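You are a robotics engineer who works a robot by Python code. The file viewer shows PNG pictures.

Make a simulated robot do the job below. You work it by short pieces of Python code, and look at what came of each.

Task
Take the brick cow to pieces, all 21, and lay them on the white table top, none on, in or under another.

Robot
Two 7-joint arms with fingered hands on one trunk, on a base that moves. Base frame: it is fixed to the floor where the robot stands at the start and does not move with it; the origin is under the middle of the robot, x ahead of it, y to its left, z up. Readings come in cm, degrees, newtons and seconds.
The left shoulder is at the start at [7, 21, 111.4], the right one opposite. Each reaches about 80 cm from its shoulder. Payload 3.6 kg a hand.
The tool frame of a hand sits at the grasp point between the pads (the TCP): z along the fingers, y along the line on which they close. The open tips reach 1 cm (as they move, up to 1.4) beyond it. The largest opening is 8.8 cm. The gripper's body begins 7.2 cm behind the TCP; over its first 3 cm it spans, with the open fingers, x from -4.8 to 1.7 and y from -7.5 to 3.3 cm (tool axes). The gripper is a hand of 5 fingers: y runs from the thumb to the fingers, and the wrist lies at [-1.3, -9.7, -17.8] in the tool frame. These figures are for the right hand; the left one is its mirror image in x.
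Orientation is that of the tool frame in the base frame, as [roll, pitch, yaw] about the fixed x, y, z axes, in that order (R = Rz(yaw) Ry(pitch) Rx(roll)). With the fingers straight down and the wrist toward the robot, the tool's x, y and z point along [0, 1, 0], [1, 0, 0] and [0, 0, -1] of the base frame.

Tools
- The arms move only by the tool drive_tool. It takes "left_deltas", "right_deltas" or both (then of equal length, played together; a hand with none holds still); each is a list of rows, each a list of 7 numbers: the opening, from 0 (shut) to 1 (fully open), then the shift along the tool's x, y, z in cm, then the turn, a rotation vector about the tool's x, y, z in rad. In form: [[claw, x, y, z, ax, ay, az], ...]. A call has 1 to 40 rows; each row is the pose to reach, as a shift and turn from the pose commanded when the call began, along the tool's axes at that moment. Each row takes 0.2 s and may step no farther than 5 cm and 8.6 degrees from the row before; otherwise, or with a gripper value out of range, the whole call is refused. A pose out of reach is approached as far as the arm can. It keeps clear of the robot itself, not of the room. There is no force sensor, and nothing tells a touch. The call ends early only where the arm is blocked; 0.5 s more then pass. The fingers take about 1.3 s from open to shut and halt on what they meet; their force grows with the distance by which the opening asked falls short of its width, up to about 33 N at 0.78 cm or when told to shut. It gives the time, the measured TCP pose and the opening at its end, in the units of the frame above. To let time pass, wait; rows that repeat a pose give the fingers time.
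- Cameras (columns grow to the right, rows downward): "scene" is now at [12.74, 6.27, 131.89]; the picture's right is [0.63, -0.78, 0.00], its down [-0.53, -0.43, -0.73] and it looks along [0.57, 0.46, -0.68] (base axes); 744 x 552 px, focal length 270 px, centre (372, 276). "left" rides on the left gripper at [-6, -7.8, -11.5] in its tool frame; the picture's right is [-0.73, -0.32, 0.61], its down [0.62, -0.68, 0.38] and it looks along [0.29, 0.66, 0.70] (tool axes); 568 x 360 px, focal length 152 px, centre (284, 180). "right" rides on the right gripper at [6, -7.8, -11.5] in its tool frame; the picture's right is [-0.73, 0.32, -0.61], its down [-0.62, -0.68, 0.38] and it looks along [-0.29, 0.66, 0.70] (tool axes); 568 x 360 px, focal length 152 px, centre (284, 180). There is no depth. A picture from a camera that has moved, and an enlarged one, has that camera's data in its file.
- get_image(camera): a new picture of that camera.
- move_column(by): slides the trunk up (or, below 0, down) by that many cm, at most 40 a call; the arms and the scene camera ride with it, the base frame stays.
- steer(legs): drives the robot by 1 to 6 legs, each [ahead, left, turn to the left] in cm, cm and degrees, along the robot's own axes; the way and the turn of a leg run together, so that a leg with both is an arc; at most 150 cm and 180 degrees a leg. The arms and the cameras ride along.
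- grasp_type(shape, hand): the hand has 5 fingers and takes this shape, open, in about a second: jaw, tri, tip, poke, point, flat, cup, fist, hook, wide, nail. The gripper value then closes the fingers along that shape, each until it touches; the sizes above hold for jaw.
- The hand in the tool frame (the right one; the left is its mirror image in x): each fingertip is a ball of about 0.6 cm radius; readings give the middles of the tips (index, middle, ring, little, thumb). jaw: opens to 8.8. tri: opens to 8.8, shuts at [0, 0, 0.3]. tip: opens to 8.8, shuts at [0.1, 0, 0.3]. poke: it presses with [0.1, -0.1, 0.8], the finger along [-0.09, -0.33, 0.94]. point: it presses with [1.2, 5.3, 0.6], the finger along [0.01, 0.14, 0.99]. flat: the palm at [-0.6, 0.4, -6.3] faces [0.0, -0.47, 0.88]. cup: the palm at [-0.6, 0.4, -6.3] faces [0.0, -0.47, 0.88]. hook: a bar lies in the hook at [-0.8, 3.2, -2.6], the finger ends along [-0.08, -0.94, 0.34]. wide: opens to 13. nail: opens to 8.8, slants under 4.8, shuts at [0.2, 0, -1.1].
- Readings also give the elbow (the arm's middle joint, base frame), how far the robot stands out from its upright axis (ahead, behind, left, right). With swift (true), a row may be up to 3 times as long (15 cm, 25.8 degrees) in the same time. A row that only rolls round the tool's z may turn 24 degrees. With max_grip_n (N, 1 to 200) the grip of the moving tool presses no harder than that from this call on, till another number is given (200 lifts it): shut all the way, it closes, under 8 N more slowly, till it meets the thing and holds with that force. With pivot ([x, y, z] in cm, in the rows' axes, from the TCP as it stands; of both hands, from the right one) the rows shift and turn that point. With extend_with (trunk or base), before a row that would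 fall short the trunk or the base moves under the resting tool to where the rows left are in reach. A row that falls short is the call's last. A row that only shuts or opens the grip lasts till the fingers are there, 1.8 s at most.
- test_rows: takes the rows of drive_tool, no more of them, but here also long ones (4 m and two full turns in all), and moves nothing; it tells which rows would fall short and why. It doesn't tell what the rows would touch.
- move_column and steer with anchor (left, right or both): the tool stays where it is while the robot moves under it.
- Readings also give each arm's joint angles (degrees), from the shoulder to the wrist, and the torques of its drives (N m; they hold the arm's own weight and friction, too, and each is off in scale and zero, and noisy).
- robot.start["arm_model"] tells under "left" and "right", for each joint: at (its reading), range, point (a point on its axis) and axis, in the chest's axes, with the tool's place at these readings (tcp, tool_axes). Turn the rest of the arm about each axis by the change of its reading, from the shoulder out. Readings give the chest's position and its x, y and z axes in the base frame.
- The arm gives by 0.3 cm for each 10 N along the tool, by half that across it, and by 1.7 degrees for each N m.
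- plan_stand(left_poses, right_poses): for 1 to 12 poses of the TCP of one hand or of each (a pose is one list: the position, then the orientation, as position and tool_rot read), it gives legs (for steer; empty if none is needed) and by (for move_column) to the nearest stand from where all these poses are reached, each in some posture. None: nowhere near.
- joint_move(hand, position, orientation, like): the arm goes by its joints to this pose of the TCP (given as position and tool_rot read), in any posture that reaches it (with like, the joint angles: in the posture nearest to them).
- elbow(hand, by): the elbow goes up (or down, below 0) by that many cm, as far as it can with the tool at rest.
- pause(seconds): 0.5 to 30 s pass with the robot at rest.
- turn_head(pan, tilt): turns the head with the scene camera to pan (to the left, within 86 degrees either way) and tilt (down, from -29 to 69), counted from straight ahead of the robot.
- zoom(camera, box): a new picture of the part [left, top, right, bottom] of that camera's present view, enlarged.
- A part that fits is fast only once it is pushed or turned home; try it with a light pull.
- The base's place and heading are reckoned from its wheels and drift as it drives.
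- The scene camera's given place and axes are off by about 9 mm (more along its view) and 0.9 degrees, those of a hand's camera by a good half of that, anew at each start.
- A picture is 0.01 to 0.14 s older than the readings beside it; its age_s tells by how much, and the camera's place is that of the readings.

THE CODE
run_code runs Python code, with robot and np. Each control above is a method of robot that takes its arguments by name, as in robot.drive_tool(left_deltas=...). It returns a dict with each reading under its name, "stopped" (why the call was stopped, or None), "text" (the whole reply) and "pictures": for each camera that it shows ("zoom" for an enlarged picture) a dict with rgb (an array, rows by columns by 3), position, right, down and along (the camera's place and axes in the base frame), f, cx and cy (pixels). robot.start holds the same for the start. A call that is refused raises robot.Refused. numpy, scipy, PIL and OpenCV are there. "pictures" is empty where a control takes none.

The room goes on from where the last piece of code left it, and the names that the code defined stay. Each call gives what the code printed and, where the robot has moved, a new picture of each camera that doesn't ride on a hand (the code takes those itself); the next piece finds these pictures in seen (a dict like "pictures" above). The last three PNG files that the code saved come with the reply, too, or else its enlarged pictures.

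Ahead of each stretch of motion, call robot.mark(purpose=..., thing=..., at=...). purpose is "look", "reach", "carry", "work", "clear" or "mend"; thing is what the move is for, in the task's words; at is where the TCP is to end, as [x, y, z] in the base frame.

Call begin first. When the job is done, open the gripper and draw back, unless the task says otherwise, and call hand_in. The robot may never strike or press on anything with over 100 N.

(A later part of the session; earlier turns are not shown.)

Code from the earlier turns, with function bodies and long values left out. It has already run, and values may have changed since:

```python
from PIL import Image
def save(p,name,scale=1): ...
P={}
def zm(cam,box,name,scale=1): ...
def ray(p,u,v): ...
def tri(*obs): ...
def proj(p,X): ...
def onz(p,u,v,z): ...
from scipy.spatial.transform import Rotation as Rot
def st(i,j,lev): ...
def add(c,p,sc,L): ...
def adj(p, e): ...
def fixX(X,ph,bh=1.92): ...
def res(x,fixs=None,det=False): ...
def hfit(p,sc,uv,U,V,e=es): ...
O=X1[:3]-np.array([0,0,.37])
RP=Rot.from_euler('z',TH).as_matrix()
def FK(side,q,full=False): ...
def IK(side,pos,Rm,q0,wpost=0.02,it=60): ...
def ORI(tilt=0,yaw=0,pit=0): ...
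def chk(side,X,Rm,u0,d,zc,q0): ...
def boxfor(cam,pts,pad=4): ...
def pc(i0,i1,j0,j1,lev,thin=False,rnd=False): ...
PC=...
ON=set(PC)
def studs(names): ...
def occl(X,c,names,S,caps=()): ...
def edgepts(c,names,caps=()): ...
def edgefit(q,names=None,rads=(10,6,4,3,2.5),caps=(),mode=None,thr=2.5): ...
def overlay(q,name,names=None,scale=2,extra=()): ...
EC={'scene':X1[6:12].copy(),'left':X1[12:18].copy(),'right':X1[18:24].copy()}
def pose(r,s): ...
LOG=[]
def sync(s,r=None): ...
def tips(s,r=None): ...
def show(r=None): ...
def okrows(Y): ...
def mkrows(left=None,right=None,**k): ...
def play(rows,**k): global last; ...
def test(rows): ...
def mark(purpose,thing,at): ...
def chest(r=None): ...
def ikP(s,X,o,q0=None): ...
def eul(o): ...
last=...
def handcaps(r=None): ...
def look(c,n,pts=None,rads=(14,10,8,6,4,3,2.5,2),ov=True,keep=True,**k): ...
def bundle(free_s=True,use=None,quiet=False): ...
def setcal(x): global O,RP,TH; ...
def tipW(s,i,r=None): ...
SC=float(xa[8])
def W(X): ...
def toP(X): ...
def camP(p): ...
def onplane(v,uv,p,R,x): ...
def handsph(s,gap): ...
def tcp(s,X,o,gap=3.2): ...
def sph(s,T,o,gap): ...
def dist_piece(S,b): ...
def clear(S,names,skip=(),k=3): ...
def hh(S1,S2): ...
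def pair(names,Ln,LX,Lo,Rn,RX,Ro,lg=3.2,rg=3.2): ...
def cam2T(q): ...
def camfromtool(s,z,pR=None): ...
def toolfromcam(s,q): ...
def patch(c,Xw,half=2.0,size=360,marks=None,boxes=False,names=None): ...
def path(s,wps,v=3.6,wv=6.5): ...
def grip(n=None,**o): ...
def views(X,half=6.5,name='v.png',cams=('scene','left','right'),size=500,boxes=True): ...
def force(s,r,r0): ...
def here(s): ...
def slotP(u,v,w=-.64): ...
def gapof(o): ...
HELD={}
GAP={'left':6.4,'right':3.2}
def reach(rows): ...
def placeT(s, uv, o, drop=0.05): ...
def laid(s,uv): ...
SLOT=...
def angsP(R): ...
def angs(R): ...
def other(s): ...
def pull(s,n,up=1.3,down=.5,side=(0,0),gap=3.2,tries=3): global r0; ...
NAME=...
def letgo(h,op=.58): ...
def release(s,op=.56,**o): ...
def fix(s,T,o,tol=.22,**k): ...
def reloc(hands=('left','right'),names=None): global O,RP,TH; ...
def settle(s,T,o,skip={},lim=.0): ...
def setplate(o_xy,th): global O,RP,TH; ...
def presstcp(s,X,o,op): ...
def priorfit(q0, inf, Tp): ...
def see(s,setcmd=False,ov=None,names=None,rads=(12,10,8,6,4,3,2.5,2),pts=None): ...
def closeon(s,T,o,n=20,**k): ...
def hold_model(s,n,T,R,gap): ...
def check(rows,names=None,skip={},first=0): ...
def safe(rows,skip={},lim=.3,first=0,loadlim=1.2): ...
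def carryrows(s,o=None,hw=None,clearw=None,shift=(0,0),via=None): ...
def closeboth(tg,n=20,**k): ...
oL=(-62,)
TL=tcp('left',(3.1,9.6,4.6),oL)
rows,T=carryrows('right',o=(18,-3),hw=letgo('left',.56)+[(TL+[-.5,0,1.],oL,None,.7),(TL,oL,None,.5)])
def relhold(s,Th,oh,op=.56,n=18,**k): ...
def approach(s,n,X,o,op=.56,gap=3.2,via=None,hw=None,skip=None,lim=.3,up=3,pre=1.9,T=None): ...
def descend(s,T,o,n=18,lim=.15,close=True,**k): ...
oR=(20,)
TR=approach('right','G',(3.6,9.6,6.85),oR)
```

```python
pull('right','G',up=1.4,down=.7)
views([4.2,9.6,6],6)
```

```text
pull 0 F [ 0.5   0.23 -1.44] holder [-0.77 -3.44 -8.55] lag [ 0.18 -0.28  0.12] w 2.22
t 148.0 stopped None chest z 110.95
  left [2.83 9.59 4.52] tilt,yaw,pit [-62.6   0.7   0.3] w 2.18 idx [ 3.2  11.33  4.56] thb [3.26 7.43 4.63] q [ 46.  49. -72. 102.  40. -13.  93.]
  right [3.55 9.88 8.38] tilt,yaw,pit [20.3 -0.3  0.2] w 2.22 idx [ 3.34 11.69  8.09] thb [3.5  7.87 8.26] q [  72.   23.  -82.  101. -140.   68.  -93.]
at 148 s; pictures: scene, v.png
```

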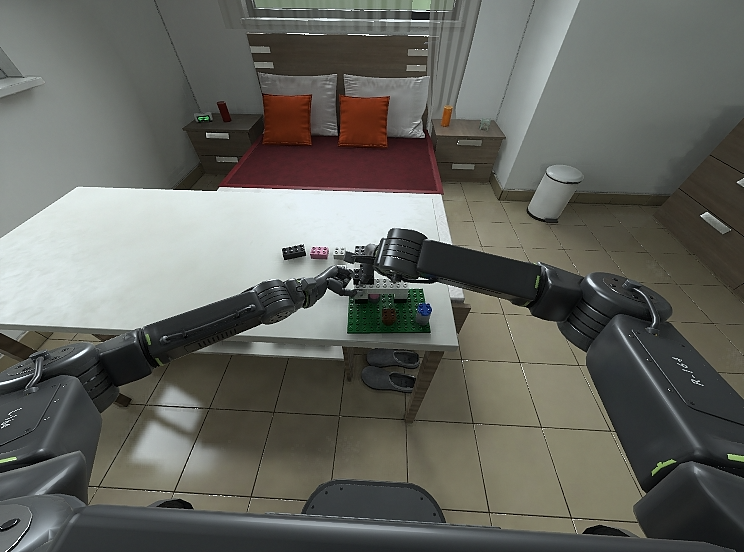

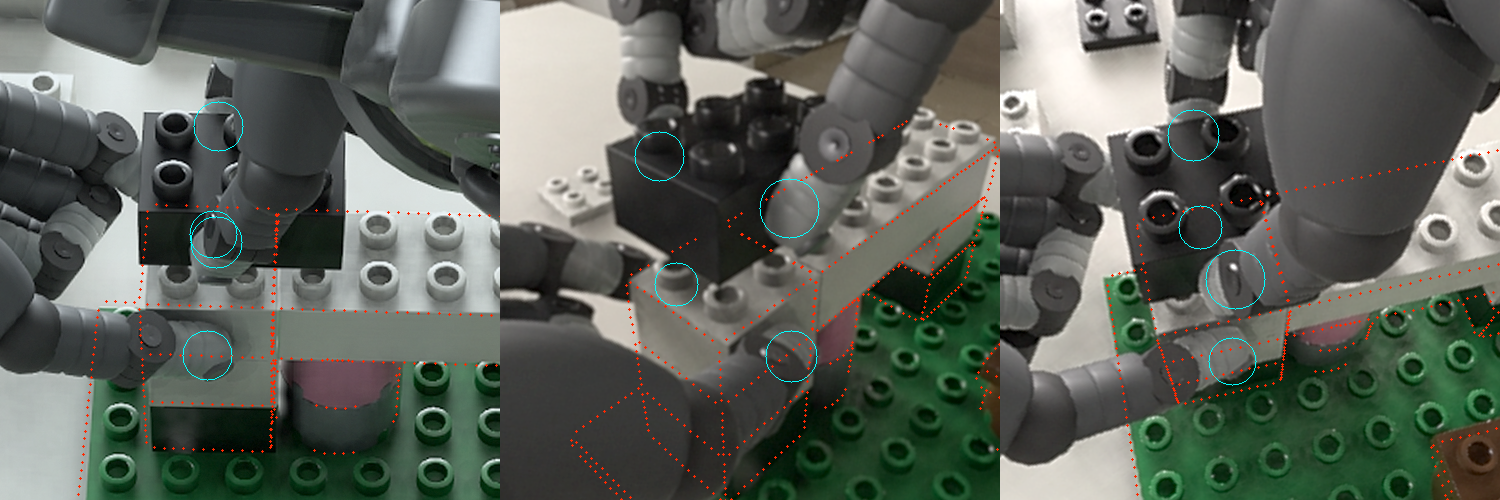

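```python
reloc();SLOT['G']=(15.2,25)
oL=(-58,);TL=tcp('left',(3.0,9.6,2.7),oL)
rows,T=carryrows('right',o=(20,-2),hw=letgo('left',.56)+[(TL+[-.5,0,1.],oL,None,.7),(TL,oL,None,.5)]);safe(rows,{'right':'G','left':'I'})
mark('carry',NAME['G']+' to the table top',T);play(rows,max_grip_n=10);show()
relhold('right',TL,oL,n=18)
oR=(20,);TR=approach('right','I',(3.2,9.6,4.95),oR);reloc();descend('right',TR,oR,18);show();views([3.8,9.6,4],5)
```

```text
left seen [2.77 9.73 4.46] [-62.5  -1.1   0.3] seen-read [-0.05  0.14 -0.06] cmd [2.74 9.67 4.09] 504 / 606
right seen [3.57 9.76 8.43] [20.2 -1.8  0.2] seen-read [ 0.01 -0.12  0.04] cmd [3.74 9.6  8.5 ] 453 / 535
plate moved from start [0.33 0.94 0.  ] 3.96
10 rows {'hh': ((2.64, 5, 0), 0.0), 'load-hand': ((2.45, 10, 6), 1.3), 'right': ((0.29, 'table', 13), 11.7), 'rightload': ((2.24, 'stud', 6), 1.3)}
['every row is in reach']
t 150.4 stopped None chest z 111.05
  left [2.76 9.62 2.94] tilt,yaw,pit [-58.4   0.4  -0.1] w 4.91 idx [ 2.98 12.79  2.74] thb [3.04 6.46 2.82] q [ 44.  48. -69. 103.  36. -19.  94.]
  right [15.59 23.84  0.46] tilt,yaw,pit [20.2 -1.8 -0. ] w 2.28 idx [15.53 25.62  0.03] thb [15.43 21.71  0.17] q [  69.   21.  -81.   58. -119.   41. -132.]
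left seen [2.77 9.61 2.98] [-58.4   0.3  -0. ] seen-read [ 0.01 -0.    0.04] cmd [2.67 9.6  2.91] 574 / 723
9 rows {'hh': ((2.19, 5, 0), 10.7), 'right': ((0.75, 'laidG', 13), 1.3)}
['every row is in reach']
left seen [3.04 9.77 2.81] [-57.9  -2.    0.5] seen-read [ 0.49  0.07 -0.25] cmd [2.67 9.6  2.91] 205 / 537
Traceback (most recent call last):
  File "code53", line 6, in <module>
    oR=(20,);TR=approach('right','I',(3.2,9.6,4.95),oR);reloc();descend('right',TR,oR,18);show();views([3.8,9.6,4],5)
                                                        ~~~~~^^
  File "code35", line 5, in reloc
    T,R=see(s,names=names);p,Rb=pose(last,s);M=Rb@R.T;yaw=np.arctan2(M[1,0]-M[0,1],M[0,0]+M[1,1]);Rn=Rot.from_euler('z',yaw).as_matrix()
        ~~~^^^^^^^^^^^^^^^
  File "code43", line 15, in see
    if inf['n']<.6*inf['N']: overlay(q,'bad.png',names=names);raise RuntimeError('poor fit')
                                                              ^^^^^^^^^^^^^^^^^^^^^^^^^^^^^^
RuntimeError: poor fit
at 156 s; pictures: scene, bad.png
```

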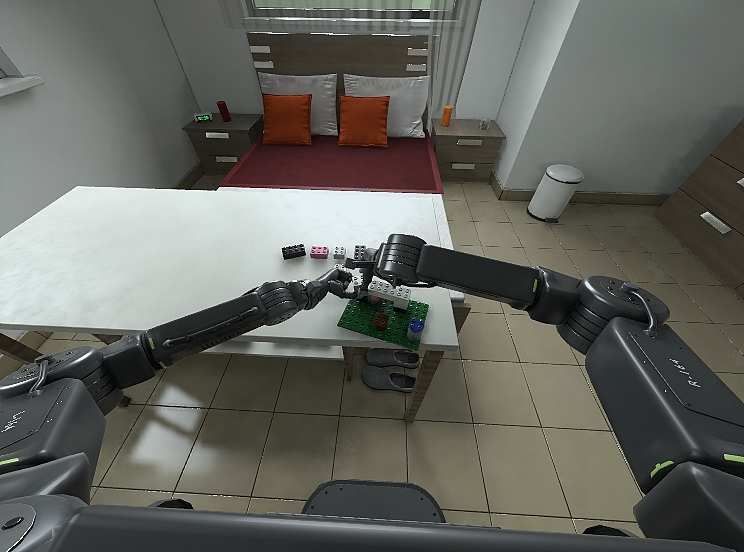

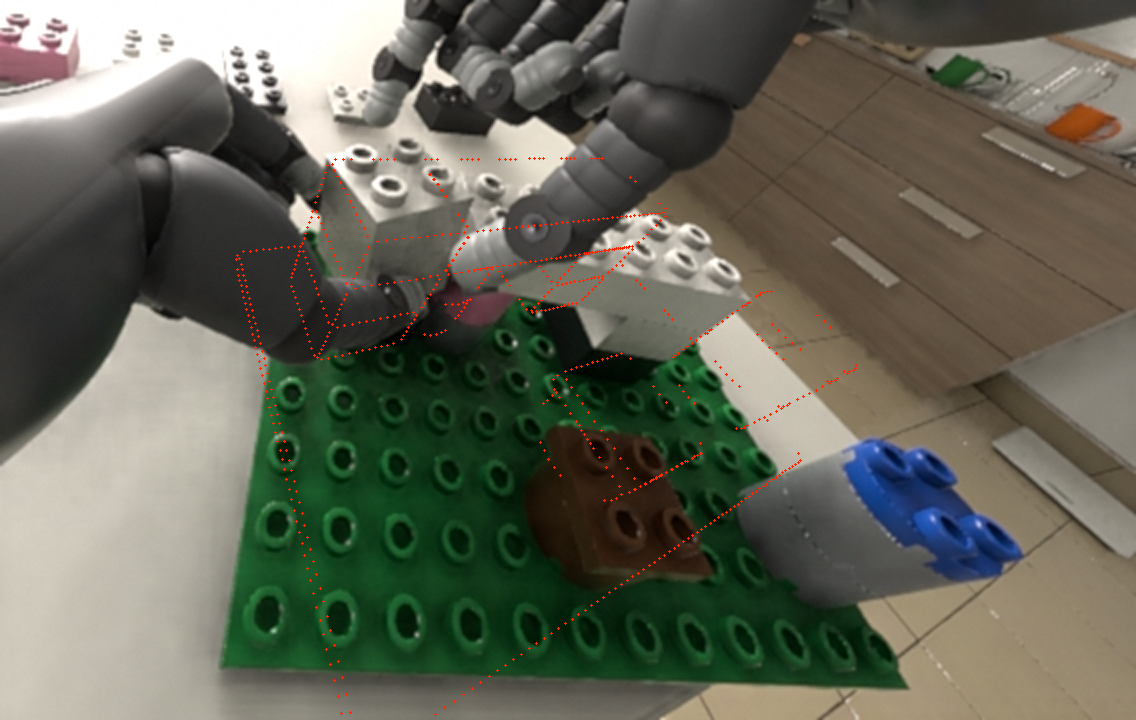

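```python
for r in LOG[-3:]: print(r['clock'],r['left_grip_width'],r['left_fingertips'][0],r['left_fingertips'][4],toP(r['left_position']),r['left_joint torques'])
z=zm('scene',[325,255,445,355],'m2',1.6)
```

```text
150.4 4.91 [0.04, 3.15, 0.31] [-0.03, -3.14, 0.28] [2.76 9.62 2.94] [9.26, 2.58, 5.72, 2.67, -0.16, 0.68, -0.01]
153.2 2.28 [-0.02, 1.72, 0.37] [-0.61, -1.97, 0.25] [2.54 9.69 3.08] [6.62, 2.74, 3.33, 1.59, -0.14, -0.56, -0.1]
155.5 2.25 [-0.05, 1.71, 0.31] [-0.61, -1.97, 0.25] [2.56 9.7  3.06] [6.68, 2.96, 3.46, 1.83, -0.15, -0.48, -0.1]
m2 {'position': [22.39, 13.41, 130.53], 'right': [0.4094, -0.9124, 0.0006], 'down': [-0.6782, -0.3047, -0.6687], 'along': [0.6103, 0.2734, -0.7435], 'f': 1490.7, 'cx': 300.2, 'cy': 115.9, 'age_s': 0.023, 'rgb': (552, 744, 3)}
at 156 s; pictures: m2.png
```

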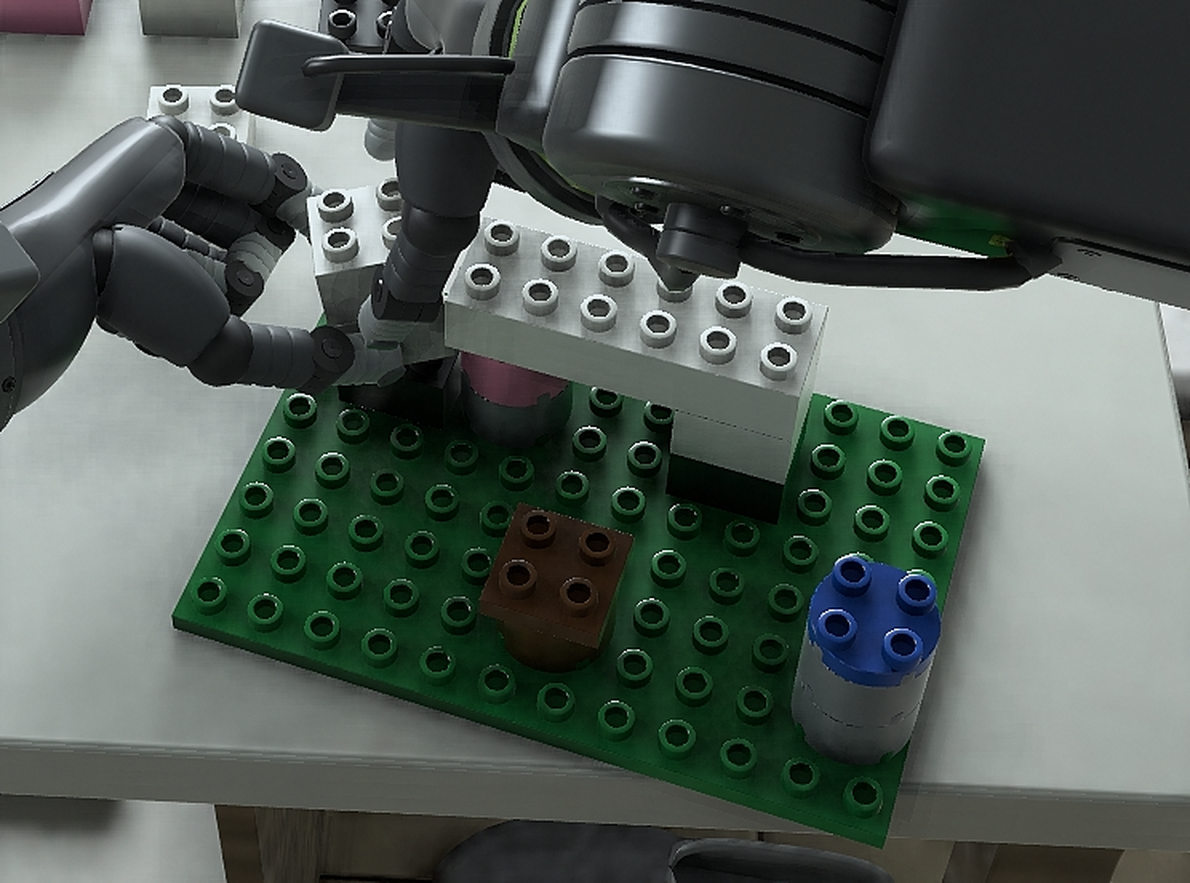

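```python
Image.fromarray(np.hstack([patch(c,W([3.4,9.6,2.6]),4,620,marks=[],boxes=False)[0] for c in('scene','left')])).save('v.png')
Image.fromarray(patch('right',W([3.4,9.6,2.6]),4.5,800,marks=[],boxes=False)[0]).save('v2.png')
q=adj(P['m2'],EC['scene']);NL=onz(q,173/1.6,617/1.6,O[2]);NR=onz(q,886/1.6,836/1.6,O[2]);print(toP(NL),toP(NR),np.linalg.norm(NR-NL))
print(force('left',LOG[-1],LOG[-3]))
```

```text
[-2.28  1.85  0.  ] [15.65 -4.65  0.  ] 18.944107622067904
[-0.03 -0.96 -4.9 ]
at 156 s; pictures: v.png, v2.png
```

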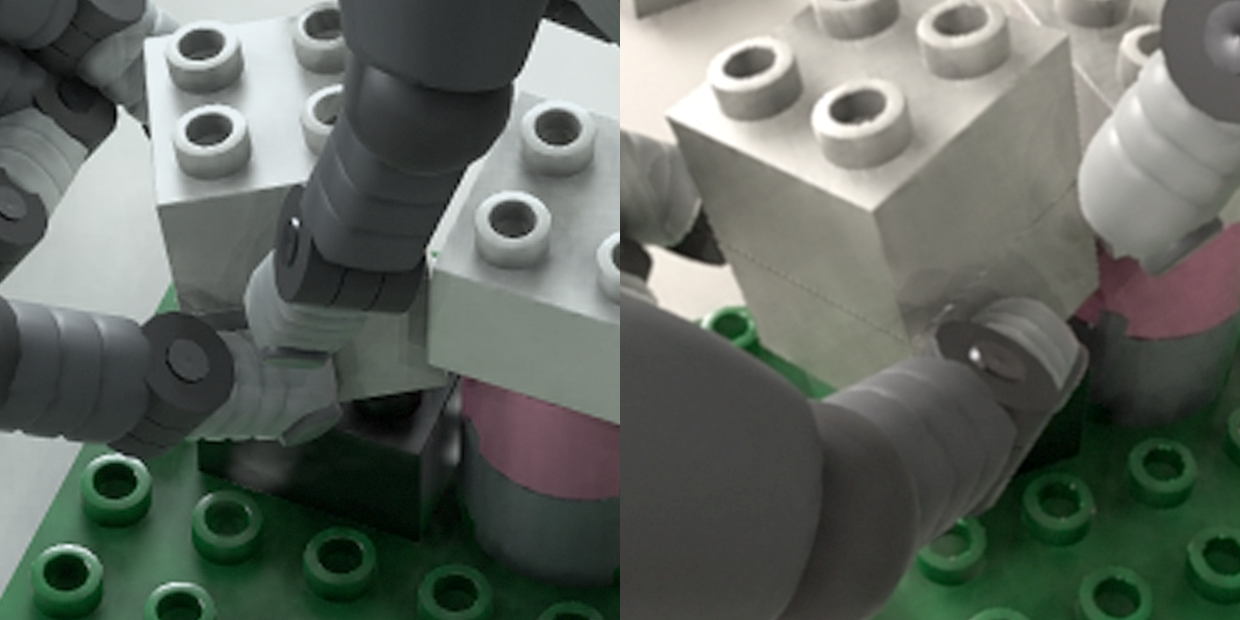

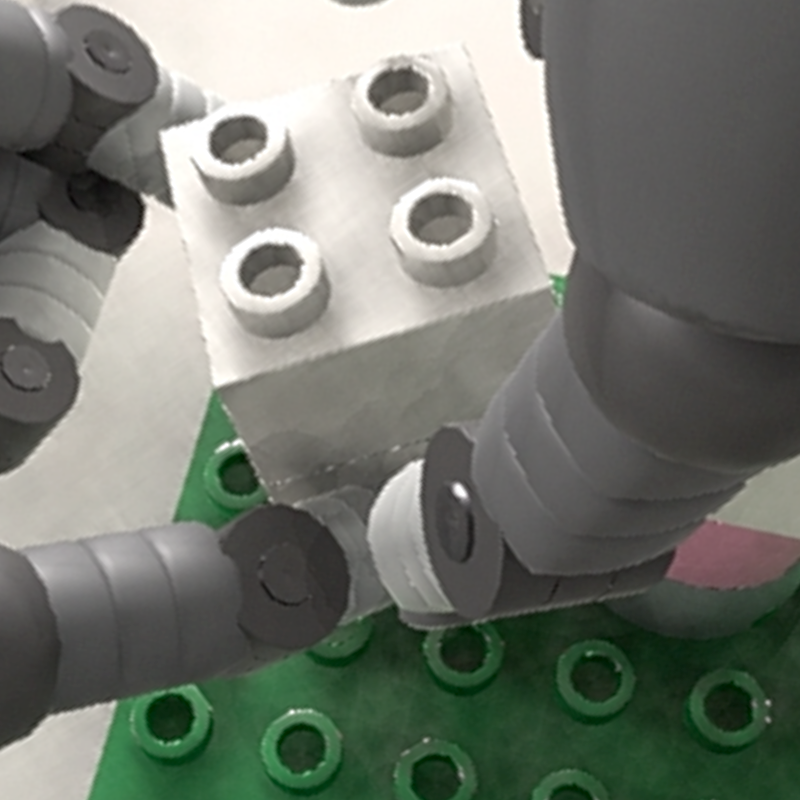

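```python
def fitpart(s,names,pR,rads=(14,10,8,6,4,3,2.5,2),ov=None,cam=None,own=True):
    # pose (base frame) of a loose part whose guess is pR: X_base = p + SC*R@X_model
    p,R=pR;lo=np.min([PC[n]['lo'] for n in names],0);hi=np.max([PC[n]['hi'] for n in names],0);pts=np.array([[a,b,c] for a in(lo[0]-1,hi[0]+1) for b in(lo[1]-1,hi[1]+1) for c in(lo[2]-1,hi[2]+1)])
    z=robot.zoom(camera=s,box=boxfor(s,toP(p+SC*pts@R.T)))['pictures']['zoom'];qb=adj(z,EC[s]) if s=='scene' else camfromtool(s,z);q=dict(qb)
    q['position']=(qb['position']-p)@R/SC
    for k in('right','down','along'): q[k]=qb[k]@R
    caps=[((W(c)-p)@R/SC,r_*.8) for c,r_ in handcaps()]
    q,inf=edgefit(q,names=names,rads=rads,caps=caps);c1,A1=cam2T(q);c0,A0=cam2T(qb);Rn=A0@A1.T;pn=c0-SC*Rn@c1
    cen=(lo+hi)/2;print(s,names,'centre',toP(pn+SC*Rn@cen),'rot',np.degrees(Rot.from_matrix(RP.T@Rn).as_rotvec()),inf['n'],'/',inf['N'])
    if ov: overlay(q,ov,names=names,scale=1.5)
    return pn,Rn
def guess(names,dc,rv):
    lo=np.min([PC[n]['lo'] for n in names],0);hi=np.max([PC[n]['hi'] for n in names],0);cen=(lo+hi)/2;R=RP@Rot.from_rotvec(np.radians(rv)).as_matrix();return W(cen+dc)-SC*R@cen,R
qs=patch('right',W([3.4,9.6,2.6]),4.5,800,marks=[])[1]
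for w in(6.12,): print([toP(onz(qs,*uv,O[2]+w*SC)) for uv in((160,131),(467,45),(553,287),(215,386))])
```

```text
[array([ 1.24, 11.11,  6.12]), array([ 4.35, 11.75,  6.12]), array([4.74, 8.91, 6.12]), array([1.55, 8.29, 6.12])]
at 156 s; pictures: 453_zoom.png
```

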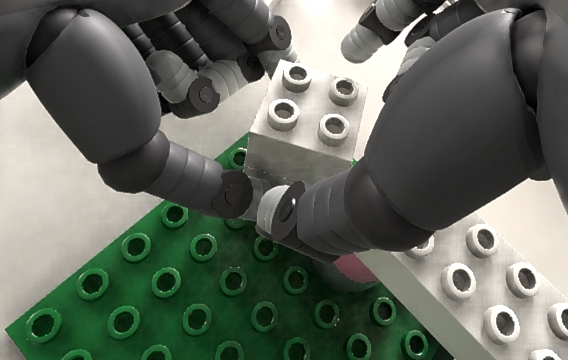

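```python
ON-={'I','J'}
g=guess('IJ',[-.2,.1,.4],[-7,0,10])
g1=fitpart('right',['I','J'],g,ov='o1.png');g2=fitpart('left',['I','J'],g1,ov='o2.png');g3=fitpart('scene',['I','J'],g1)
setplate(NL,np.arctan2(*(NR-NL)[[1,0]]));reloc();see('left',ov='o3.png');show()
```

```text
right ['I', 'J'] centre [2.99 9.6  4.41] rot [-8.31 -0.24  6.39] 73 / 89
left ['I', 'J'] centre [3.14 9.86 4.36] rot [-6.99 -8.12  6.67] 99 / 119
scene ['I', 'J'] centre [ 3.05 10.22  3.78] rot [-7.32 -4.03  8.61] 60 / 98
left seen [2.08 8.96 3.07] [-58.   20.    0.2] seen-read [ 0.21 -0.07  0.01] cmd [2.   8.97 2.91] 555 / 707
right seen [2.91 9.2  7.07] [19.8 20.1  0.3] seen-read [ 0.07 -0.05  0.11] cmd [2.88 9.29 7.1 ] 331 / 387
plate moved from start [-0.13 -0.83  0.  ] -16.06
left seen [2.09 8.96 3.09] [-57.9  20.    0.2] seen-read [ 0.08 -0.01  0.03] cmd [2.15 8.91 2.91] 534 / 701
t 155.5 stopped None chest z 110.96
  left [2.01 8.97 3.06] tilt,yaw,pit [-57.9  20.1   0.4] w 2.25 idx [ 1.69 10.68  2.95] thb [3.2  7.29 3.43] q [ 45.  48. -70. 103.  36. -19.  93.]
  right [2.98 9.19 6.96] tilt,yaw,pit [19.8 20.   0.3] w 4.96 idx [ 1.78 12.06  6.64] thb [3.98 6.07 6.66] q [  71.   23.  -83.  100. -140.   66.  -95.]
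at 156 s; pictures: o1.png, o2.png, o3.png
```

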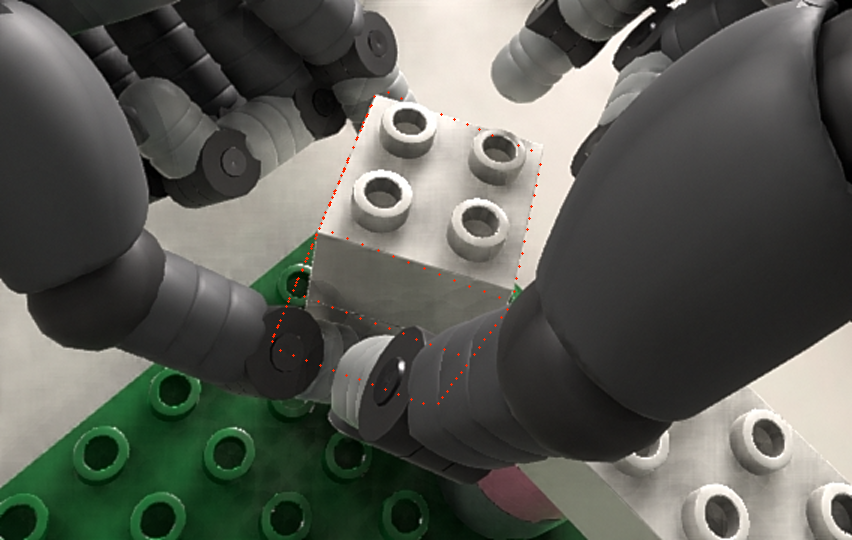

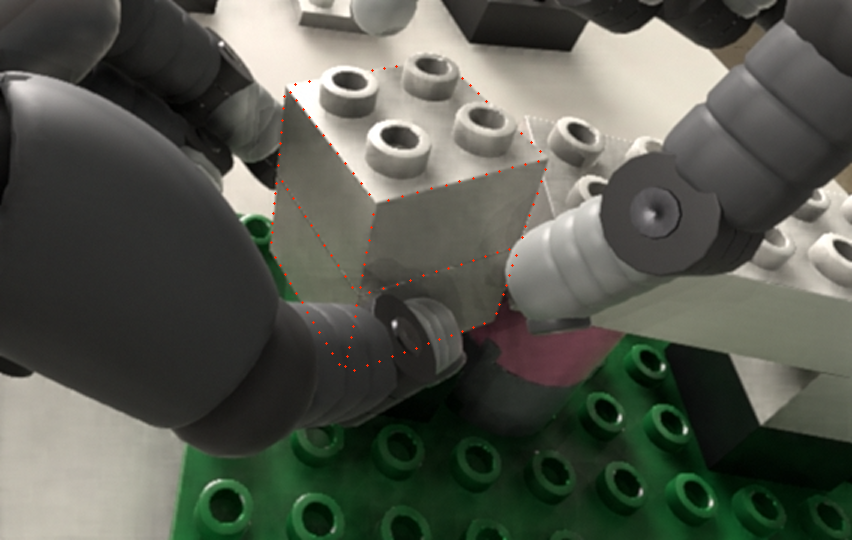

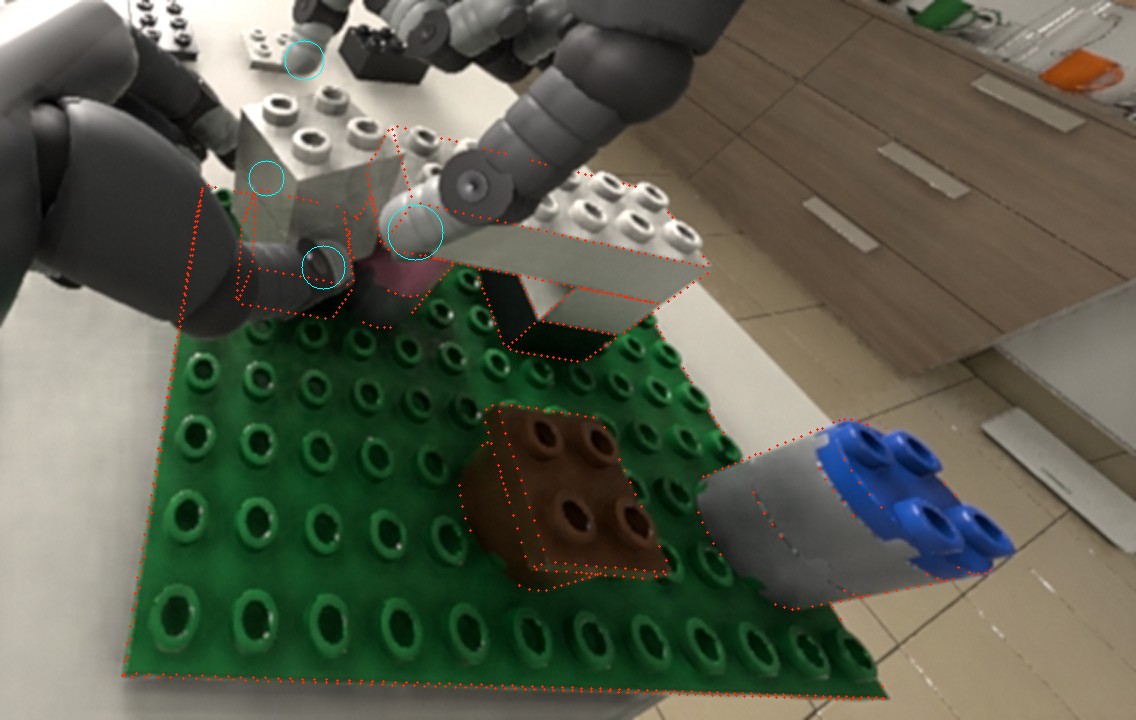

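```python
uo=np.array([.94,.342,0]);vo=np.array([-.342,.94,0]);up=np.array([0,0,1.])
hl=here('left');hr=here('right')
rows=mkrows(left=[(hl+.9*up-.3*uo,None,None,.4),(hl+2.0*up-1.2*uo,None,None,.6)],right=[(hr+1.*up+.3*vo-.3*uo,None,None,.5),(hr+1.9*up-1.2*uo+.4*vo,None,None,.6)]);check(rows);reach(rows)
p_before=pose(last,'left')[0]
mark('mend','lift the loose leg bricks clear to part them',hl+2*up-1.2*uo);play(rows);show();print(last['left_fingertips'])
d=pose(last,'left')[0]-p_before
g2=fitpart('left',['I','J'],(g2[0]+d-[0,0,.2],g2[1]),rads=(20,14,10,8,6,4,3,2.5,2),ov='o2.png');g1=fitpart('right',['I','J'],g2,ov='o1.png')
```

```text
5 rows {'left': ((0.05, 'stud', 0), 0.0), 'right': ((1.51, 'H', 13), 0.0), 'hh': ((2.1, 6, 0), 5.7)}
['every row is in reach']
t 157.1 stopped None chest z 110.85
  left [1.03 8.43 4.96] tilt,yaw,pit [-57.8  20.1  -0.1] w 2.29 idx [ 0.71 10.15  4.83] thb [1.99 6.61 5.01] q [ 47.  51. -70. 106.  39. -20.  93.]
  right [1.48 9.21 8.78] tilt,yaw,pit [19.8 20.1  0.2] w 4.96 idx [ 0.29 12.09  8.46] thb [2.49 6.1  8.49] q [  73.   21.  -82.   99. -138.   67.  -95.]
[[-0.05, 1.71, 0.31], [0.72, -0.2, -4.87], [2.07, -0.39, -5.5], [3.1, -0.53, -5.95], [-0.19, -2.03, 0.21]]
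left ['I', 'J'] centre [1.56 8.73 5.95] rot [-2.2  -3.61 22.27] 72 / 109
right ['I', 'J'] centre [1.79 8.36 6.41] rot [-6.99 -4.77 22.47] 46 / 57
at 157 s; pictures: scene, o2.png, o1.png
```

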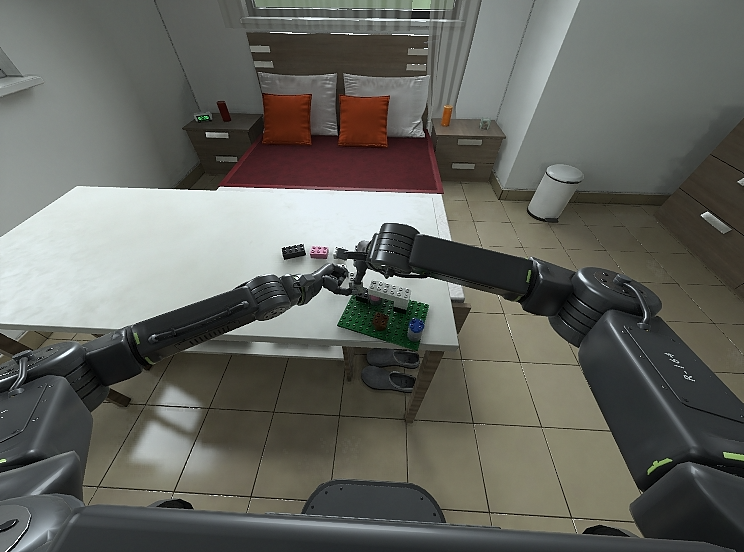

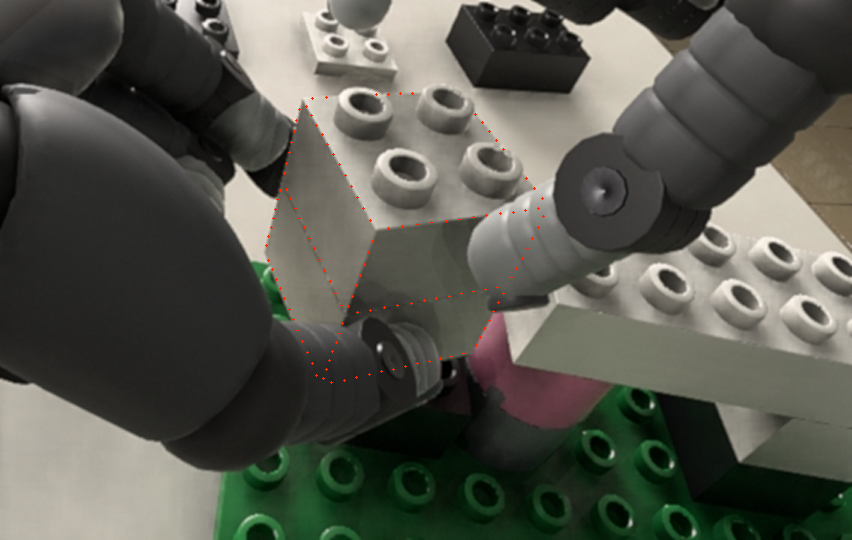

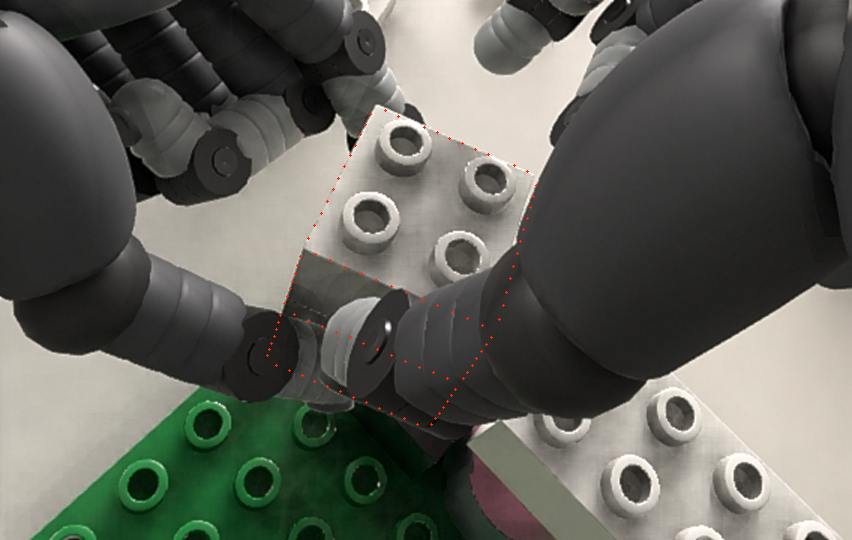

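```python
sync('right');oR=(20,22);TR=tcp('right',(1.55,8.62,7.2),oR)-[0,0,.12]
rows=mkrows(right=[(TR,oR,None,.6)]);check(rows);Y=rows['right']
mark('reach',NAME['I'],TR);play({'right':np.vstack([Y,np.r_[0,Y[-1,1:]]])},max_grip_n=18);show()
Tr0,Rr0=pose(last,'right');Tl0,Rl0=pose(last,'left')
views([1.6,8.6,6],4.5,boxes=False)
```

```text
3 rows {'right': ((2.67, 'H', 13), 4.7), 'hh': ((0.64, 4, 0), 4.3)}
t 159.7 stopped None chest z 110.85
  left [1.01 8.42 4.95] tilt,yaw,pit [-57.8  20.1  -0.1] w 2.41 idx [ 0.87 10.19  5.06] thb [2.06 6.53 5.1 ] q [ 47.  51. -70. 106.  40. -20.  93.]
  right [1.87 8.64 7.41] tilt,yaw,pit [20.2 21.6 -0. ] w 2.73 idx [ 1.12 10.26  7.19] thb [2.54 6.79 7.13] q [  72.   22.  -83.   99. -139.   65.  -96.]
at 160 s; pictures: scene, v.png
```

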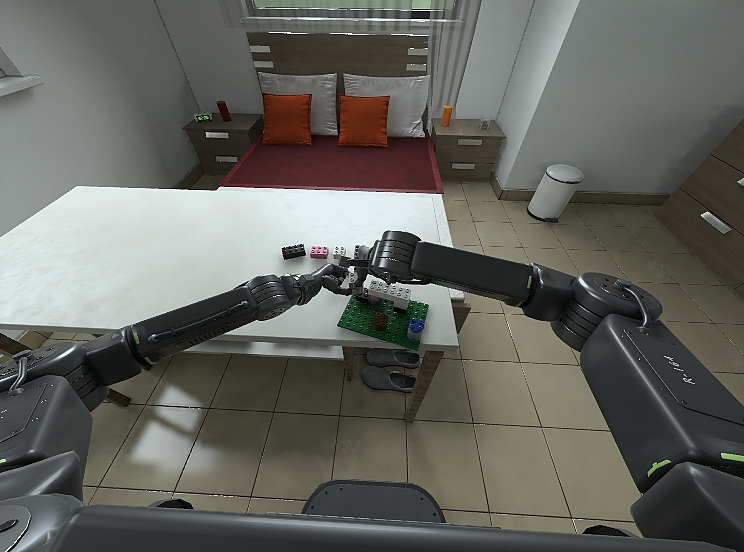

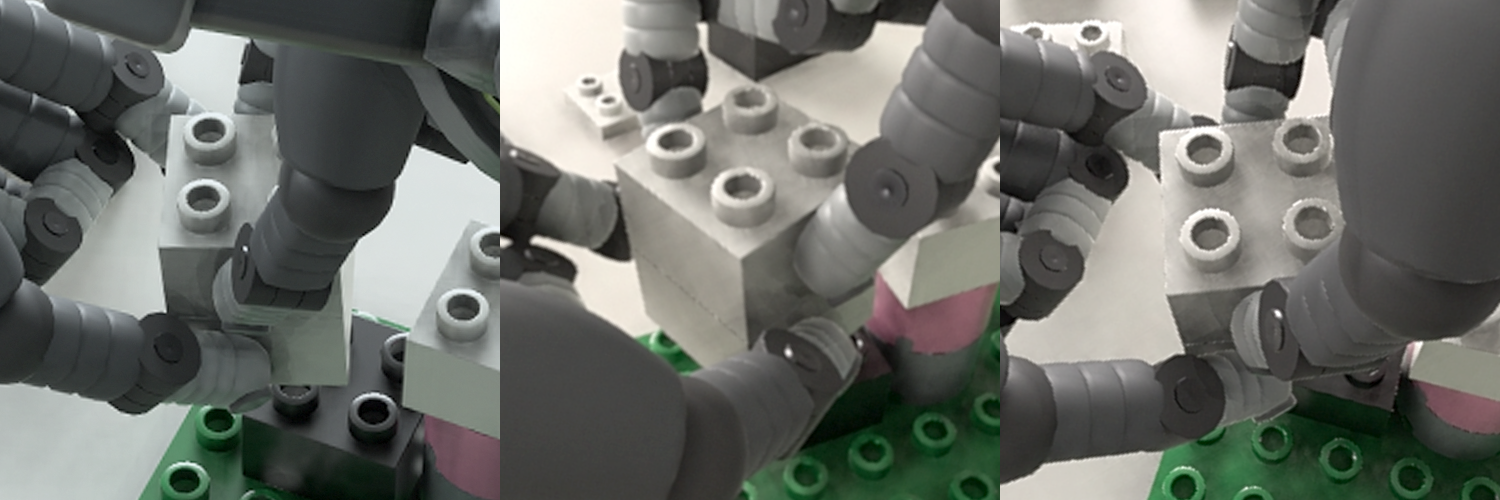

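```python
ON|={'I'}
pull('right','I',up=1.7,down=.3)
Rs=Rot.from_euler('z',21,degrees=True).as_matrix()
def hold_free(s,n,centre,Rpiece,pR):
    b=PC[n];c=(b['lo']+b['hi'])/2;T=c+(toP(pR[0])-np.array(centre))@Rpiece;hold_model(s,n,T,Rpiece.T@RP.T@pR[1],3.2)
hold_free('right','I',(1.65,8.55,7.05),Rs,(Tr0,Rr0));hold_free('left','J',(1.65,8.55,5.13),Rs,(Tl0,Rl0))
views([1.6,8.6,6],5,boxes=False)
```

```text
pull 0 F [ 0.07  0.6  -0.05] holder [ 0.84  0.88 -0.29] lag [-0.11  0.14 -0.08] w 2.45
t 161.5 stopped None chest z 110.85
  left [1.01 8.51 4.61] tilt,yaw,pit [-57.8  20.1  -0.1] w 2.44 idx [ 1.   10.42  4.96] thb [2.07 6.73 4.69] q [ 47.  51. -70. 106.  39. -19.  93.]
  right [1.78 8.53 9.23] tilt,yaw,pit [20.2 21.6 -0. ] w 2.45 idx [ 1.03 10.16  9.01] thb [2.55 6.68 8.98] q [  73.   22.  -82.  100. -137.   67.  -96.]
at 161 s; pictures: scene, v.png
```

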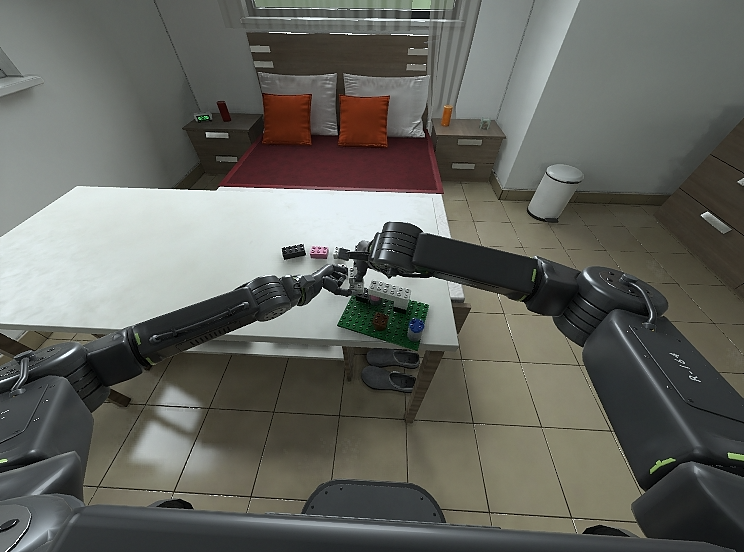

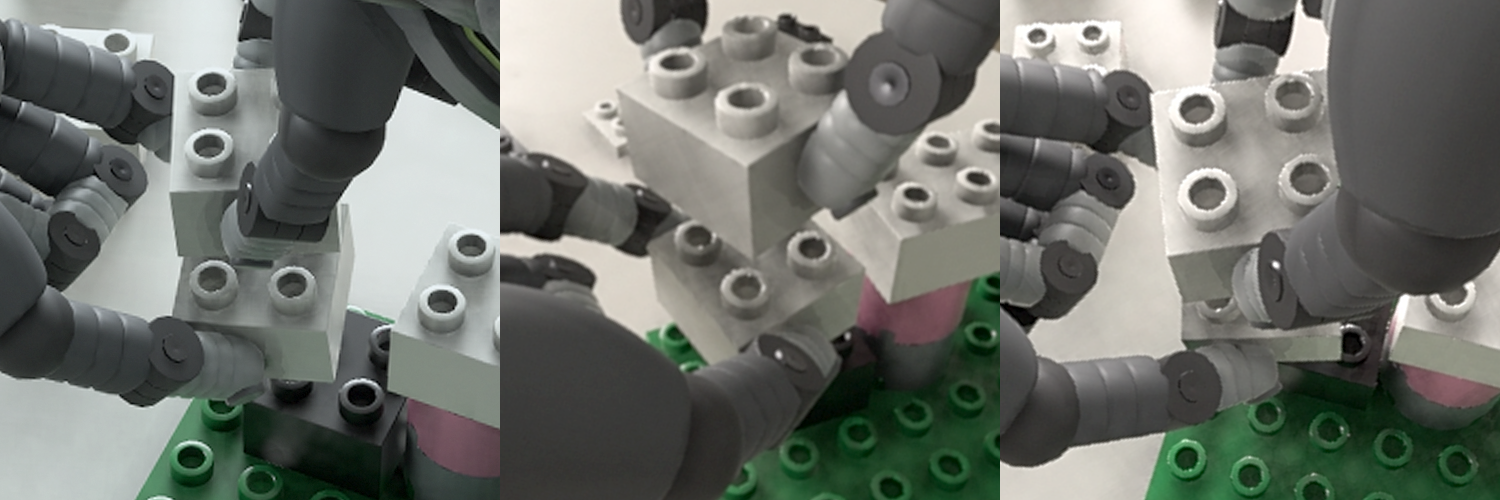

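```python
SLOT.update(J=(-6.5,11),I=(8.5,18.5))
oL=(-48,17);oR=(20,18);Tl=placeT('left',SLOT['J'],oL);Tr=placeT('right',SLOT['I'],oR);hl=here('left');hr=here('right');print(Tl,Tr)
rows=mkrows(left=[(hl+[-1.5,-.5,.3],None,None,1,2),((hl+Tl)/2*[1,1,0]+[0,0,5.2],(-53,18),None,2),(Tl+[0,0,2.2],oL,None,2),(Tl,oL,None,1)],
            right=[(hr+[.2,.2,1.3],None,None,1.2),([hr[0]*.6+Tr[0]*.4,hr[1]*.4+Tr[1]*.6,10],None,None),(Tr+[0,0,3],oR,None),(Tr,oR,None,1.1)])
safe(rows,lim=.3,loadlim=1.0)
mark('carry','both white hind leg bricks to the table top',Tl);play(rows,max_grip_n=10);show()
Image.fromarray(np.hstack([patch('scene',W(X),5,500,marks=[])[0] for X in(Tl,Tr)]+[patch('left',W(Tl),5,500,marks=[])[0]])).save('v.png')
```

```text
[-7.59  7.18  0.57] [ 5.48 18.66  0.73]
9 rows {'left': ((0.31, 'table', 13), 10.7), 'right': ((0.38, 'table', 13), 10.7), 'hh': ((2.51, 6, 0), 0.0), 'load-hand': ((2.54, 10, 7), 1.0), 'leftload': ((1.74, 'stud', 64), 1.7), 'rightload': ((2.92, 'laidD', 58), 8.0)}
['every row is in reach']
t 164.4 stopped None chest z 110.78
  left [-7.66  7.08  0.76] tilt,yaw,pit [-47.5  17.2  -0.2] w 2.49 idx [-7.95  8.87  0.53] thb [-6.81  5.12  0.56] q [ 69.  58. -99.  98.  71.  -8.  65.]
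  right [ 5.45 18.82  0.65] tilt,yaw,pit [20.2 18.  -0.2] w 2.69 idx [ 4.8  20.49  0.43] thb [ 5.93 16.81  0.51] q [  68.   22.  -83.   78. -135.   49. -108.]
at 164 s; pictures: scene, v.png
```

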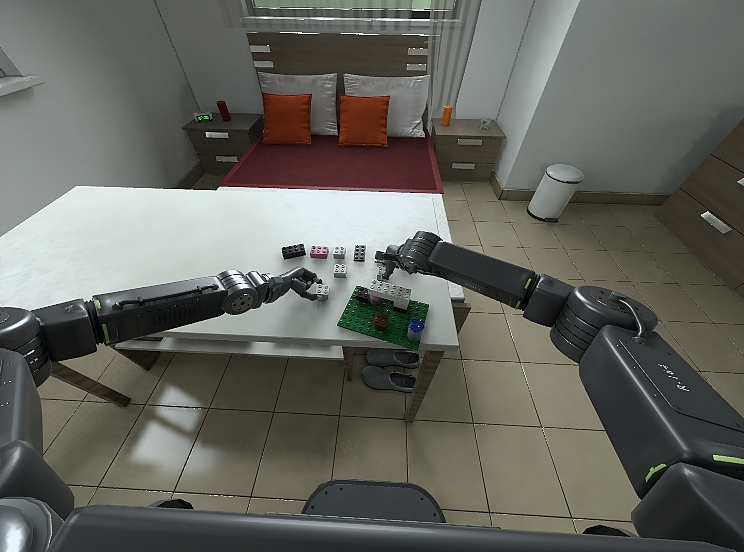

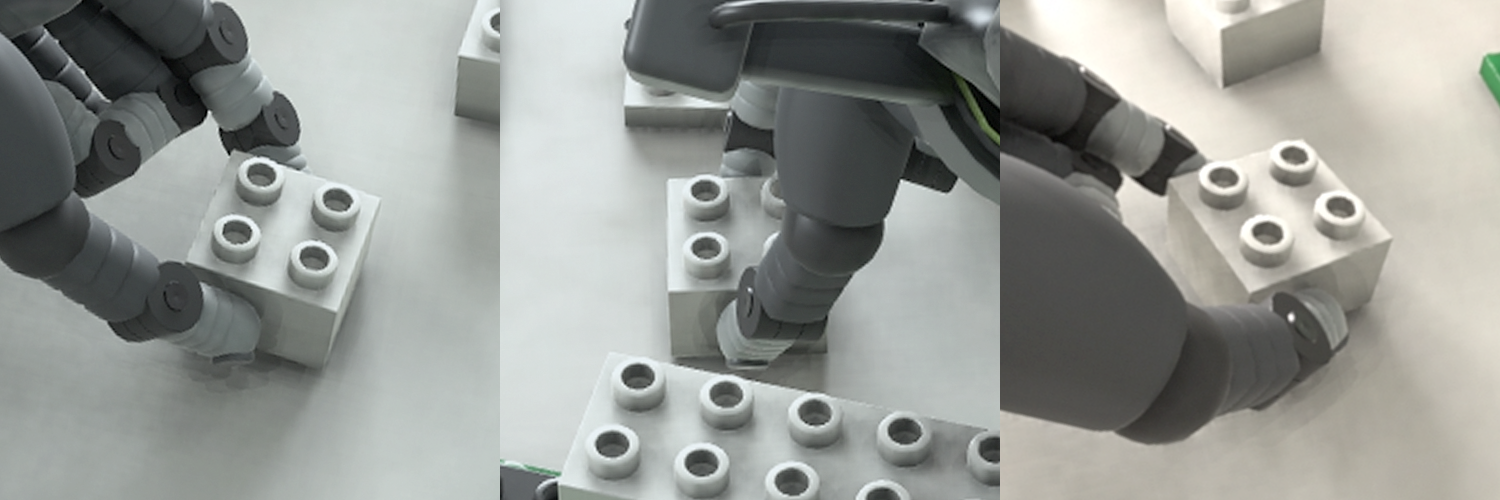

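```python
A1=sorted(ON);print(A1)
def wo(s): return [n for n in A1 if n not in s]
for t in(55,62): pair(A1,'H',(12.6,9.6,4.95),(-20,),'L',(13.4,9.6,2.8),(t,))
SR=sph('right',tcp('right',(13.4,9.6,2.8),(58,)),(58,),4.7);print('open',clear(SR,A1))
pair(A1,'R',(17.6,3.2,4.15),(-22,),'S',(17.6,3.2,2.45),(62,))
pair(A1,'R',(17.6,3.2,4.15),(-20,-10),'S',(17.6,3.2,2.6),(60,35))
pair(wo('R'),'S',(17.6,3.2,3.1),(-25,),'T',(17.6,3.2,1.1),(48,))
pair(wo('HRST'),'L',(12.9,9.6,3.1),(-25,),'O',(13.3,9.6,1.15),(48,))
pair(wo('HRSTLO'),'K',(6.4,9.6,3.1),(-25,),'N',(6.4,9.6,1.15),(46,10))
pair(wo('HRSTLO'),'P',(9.0,3.2,2.2),(-25,),'Q',(9.6,3.2,1.1),(45,45))
pair(wo('HRSTLO'),'P',(8.9,3.2,2.2),(-25,),'Q',(9.8,3.2,1.1),(45,0))
```

```text
['H', 'K', 'L', 'M', 'N', 'O', 'P', 'Q', 'R', 'S', 'T', 'U']
H (12.6, 9.6, 4.95) (-20,) [(0.46, 'H', 3), (0.56, 'stud', 45), (0.63, 'L', 0)] | L (13.4, 9.6, 2.8) (55,) [(0.45, 'O', 0), (0.46, 'H', 14), (0.46, 'L', 3)] | hands (0.9, 13, 14)
H (12.6, 9.6, 4.95) (-20,) [(0.46, 'H', 3), (0.56, 'stud', 45), (0.63, 'L', 0)] | L (13.4, 9.6, 2.8) (62,) [(0.45, 'O', 13), (0.46, 'L', 3), (0.5, 'H', 14)] | hands (0.96, 13, 14)
open [(0.53, 'R', 20), (0.68, 'stud', 20), (0.75, 'L', 0)]
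R (17.6, 3.2, 4.15) (-22,) [(0.06, 'S', 0), (0.55, 'stud', 13), (0.61, 'R', 3)] | S (17.6, 3.2, 2.45) (62,) [(0.19, 'T', 0), (0.56, 'S', 3), (0.78, 'R', 14)] | hands (0.19, 0, 3)
R (17.6, 3.2, 4.15) (-20, -10) [(0.06, 'S', 0), (0.37, 'stud', 13), (0.61, 'R', 3)] | S (17.6, 3.2, 2.6) (60, 35) [(0.29, 'T', 0), (0.55, 'S', 3), (0.65, 'R', 14)] | hands (0.23, 2, 6)
S (17.6, 3.2, 3.1) (-25,) [(0.48, 'S', 3), (0.64, 'stud', 14), (0.69, 'T', 0)] | T (17.6, 3.2, 1.1) (48,) [(0.15, 'stud', 13), (0.33, 'S', 14), (0.45, 'U', 13)] | hands (0.19, 0, 4)
L (12.9, 9.6, 3.1) (-25,) [(0.47, 'L', 3), (0.59, 'stud', 59), (0.69, 'O', 0)] | O (13.3, 9.6, 1.15) (48,) [(0.14, 'stud', 13), (0.29, 'L', 14), (0.46, 'O', 3)] | hands (0.39, 0, 3)
K (6.4, 9.6, 3.1) (-25,) [(0.48, 'K', 3), (0.64, 'stud', 14), (0.69, 'N', 0)] | N (6.4, 9.6, 1.15) (46, 10) [(0.15, 'stud', 13), (0.3, 'K', 14), (0.51, 'N', 3)] | hands (-0.03, 0, 4)
P (9.0, 3.2, 2.2) (-25,) [(0.12, 'Q', 0), (0.38, 'stud', 13), (0.58, 'P', 3)] | Q (9.6, 3.2, 1.1) (45, 45) [(-0.08, 'P', 14), (0.31, 'stud', 13), (0.46, 'U', 13)] | hands (-0.63, 4, 6)
P (8.9, 3.2, 2.2) (-25,) [(0.14, 'Q', 0), (0.37, 'stud', 13), (0.58, 'P', 3)] | Q (9.8, 3.2, 1.1) (45, 0) [(0.1, 'stud', 13), (0.3, 'P', 14), (0.46, 'U', 13)] | hands (0.11, 13, 13)
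at 164 s; pictures: none, as the robot has not moved
```

```python
mark('clear','let go of both hind leg bricks',here('left')+[0,0,3]);grip(10,left=.56,right=.53);laid('left',SLOT['J']);laid('right',SLOT['I'])
oR=(58,);TR=tcp('right',(13.4,9.6,2.75),oR);hl=here('left');hr=here('right')
rows=mkrows(right=[(hr+[0,0,3.2],None,None,1.6),((13,17,7.5),(36,10),None),((19.5,11,7.5),(52,2),None),(TR+[3.8,0,1.7],oR,None,2),(TR+[1.9,0,.5],oR,None,1.2)],
            left=[(hl+[0,0,3.2],None,None,1.6),((-2,9,9),(-36,16),None,2.5),((6,11.5,12),(-20,16),None,2.5)])
safe(rows,{'left':'','right':''})
mark('reach','hold the '+NAME['L'],TR);play(rows);show();see('right');views([13,9.6,3],6)
```

```text
12 rows {'hh': ((10.73, 13, 13), 13.7), 'right': ((0.42, 'R', 18), 13.3), 'left': ((0.68, 'laidJ', 13), 1.7)}
['every row is in reach']
t 169.7 stopped None chest z 111.09
  left [ 6.04 11.38 11.88] tilt,yaw,pit [-19.7  16.2   0.1] w 5.02 idx [ 5.18 14.39 11.54] thb [ 7.02  8.37 11.54] q [ 85.  34. -92. 106.  51. -62.  89.]
  right [15.8   9.51  3.32] tilt,yaw,pit [58.3 -0.1 -0.2] w 4.64 idx [15.52 12.43  3.17] thb [15.64  6.52  3.25] q [  19.   44.  -44.  117. -164.   36.  -79.]
right seen [15.71  9.54  3.37] [58.3  0.1 -0.2] seen-read [-0.09  0.03  0.05] cmd [15.63  9.6   3.46] 584 / 668
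code11:39: RuntimeWarning: invalid value encountered in arccos
  m=(lo+hi)/2;d=c[:2]-m[:2];a0=np.arctan2(d[1],d[0]);da=np.arccos(1.585/np.linalg.norm(d))
at 170 s; pictures: scene, v.png
```

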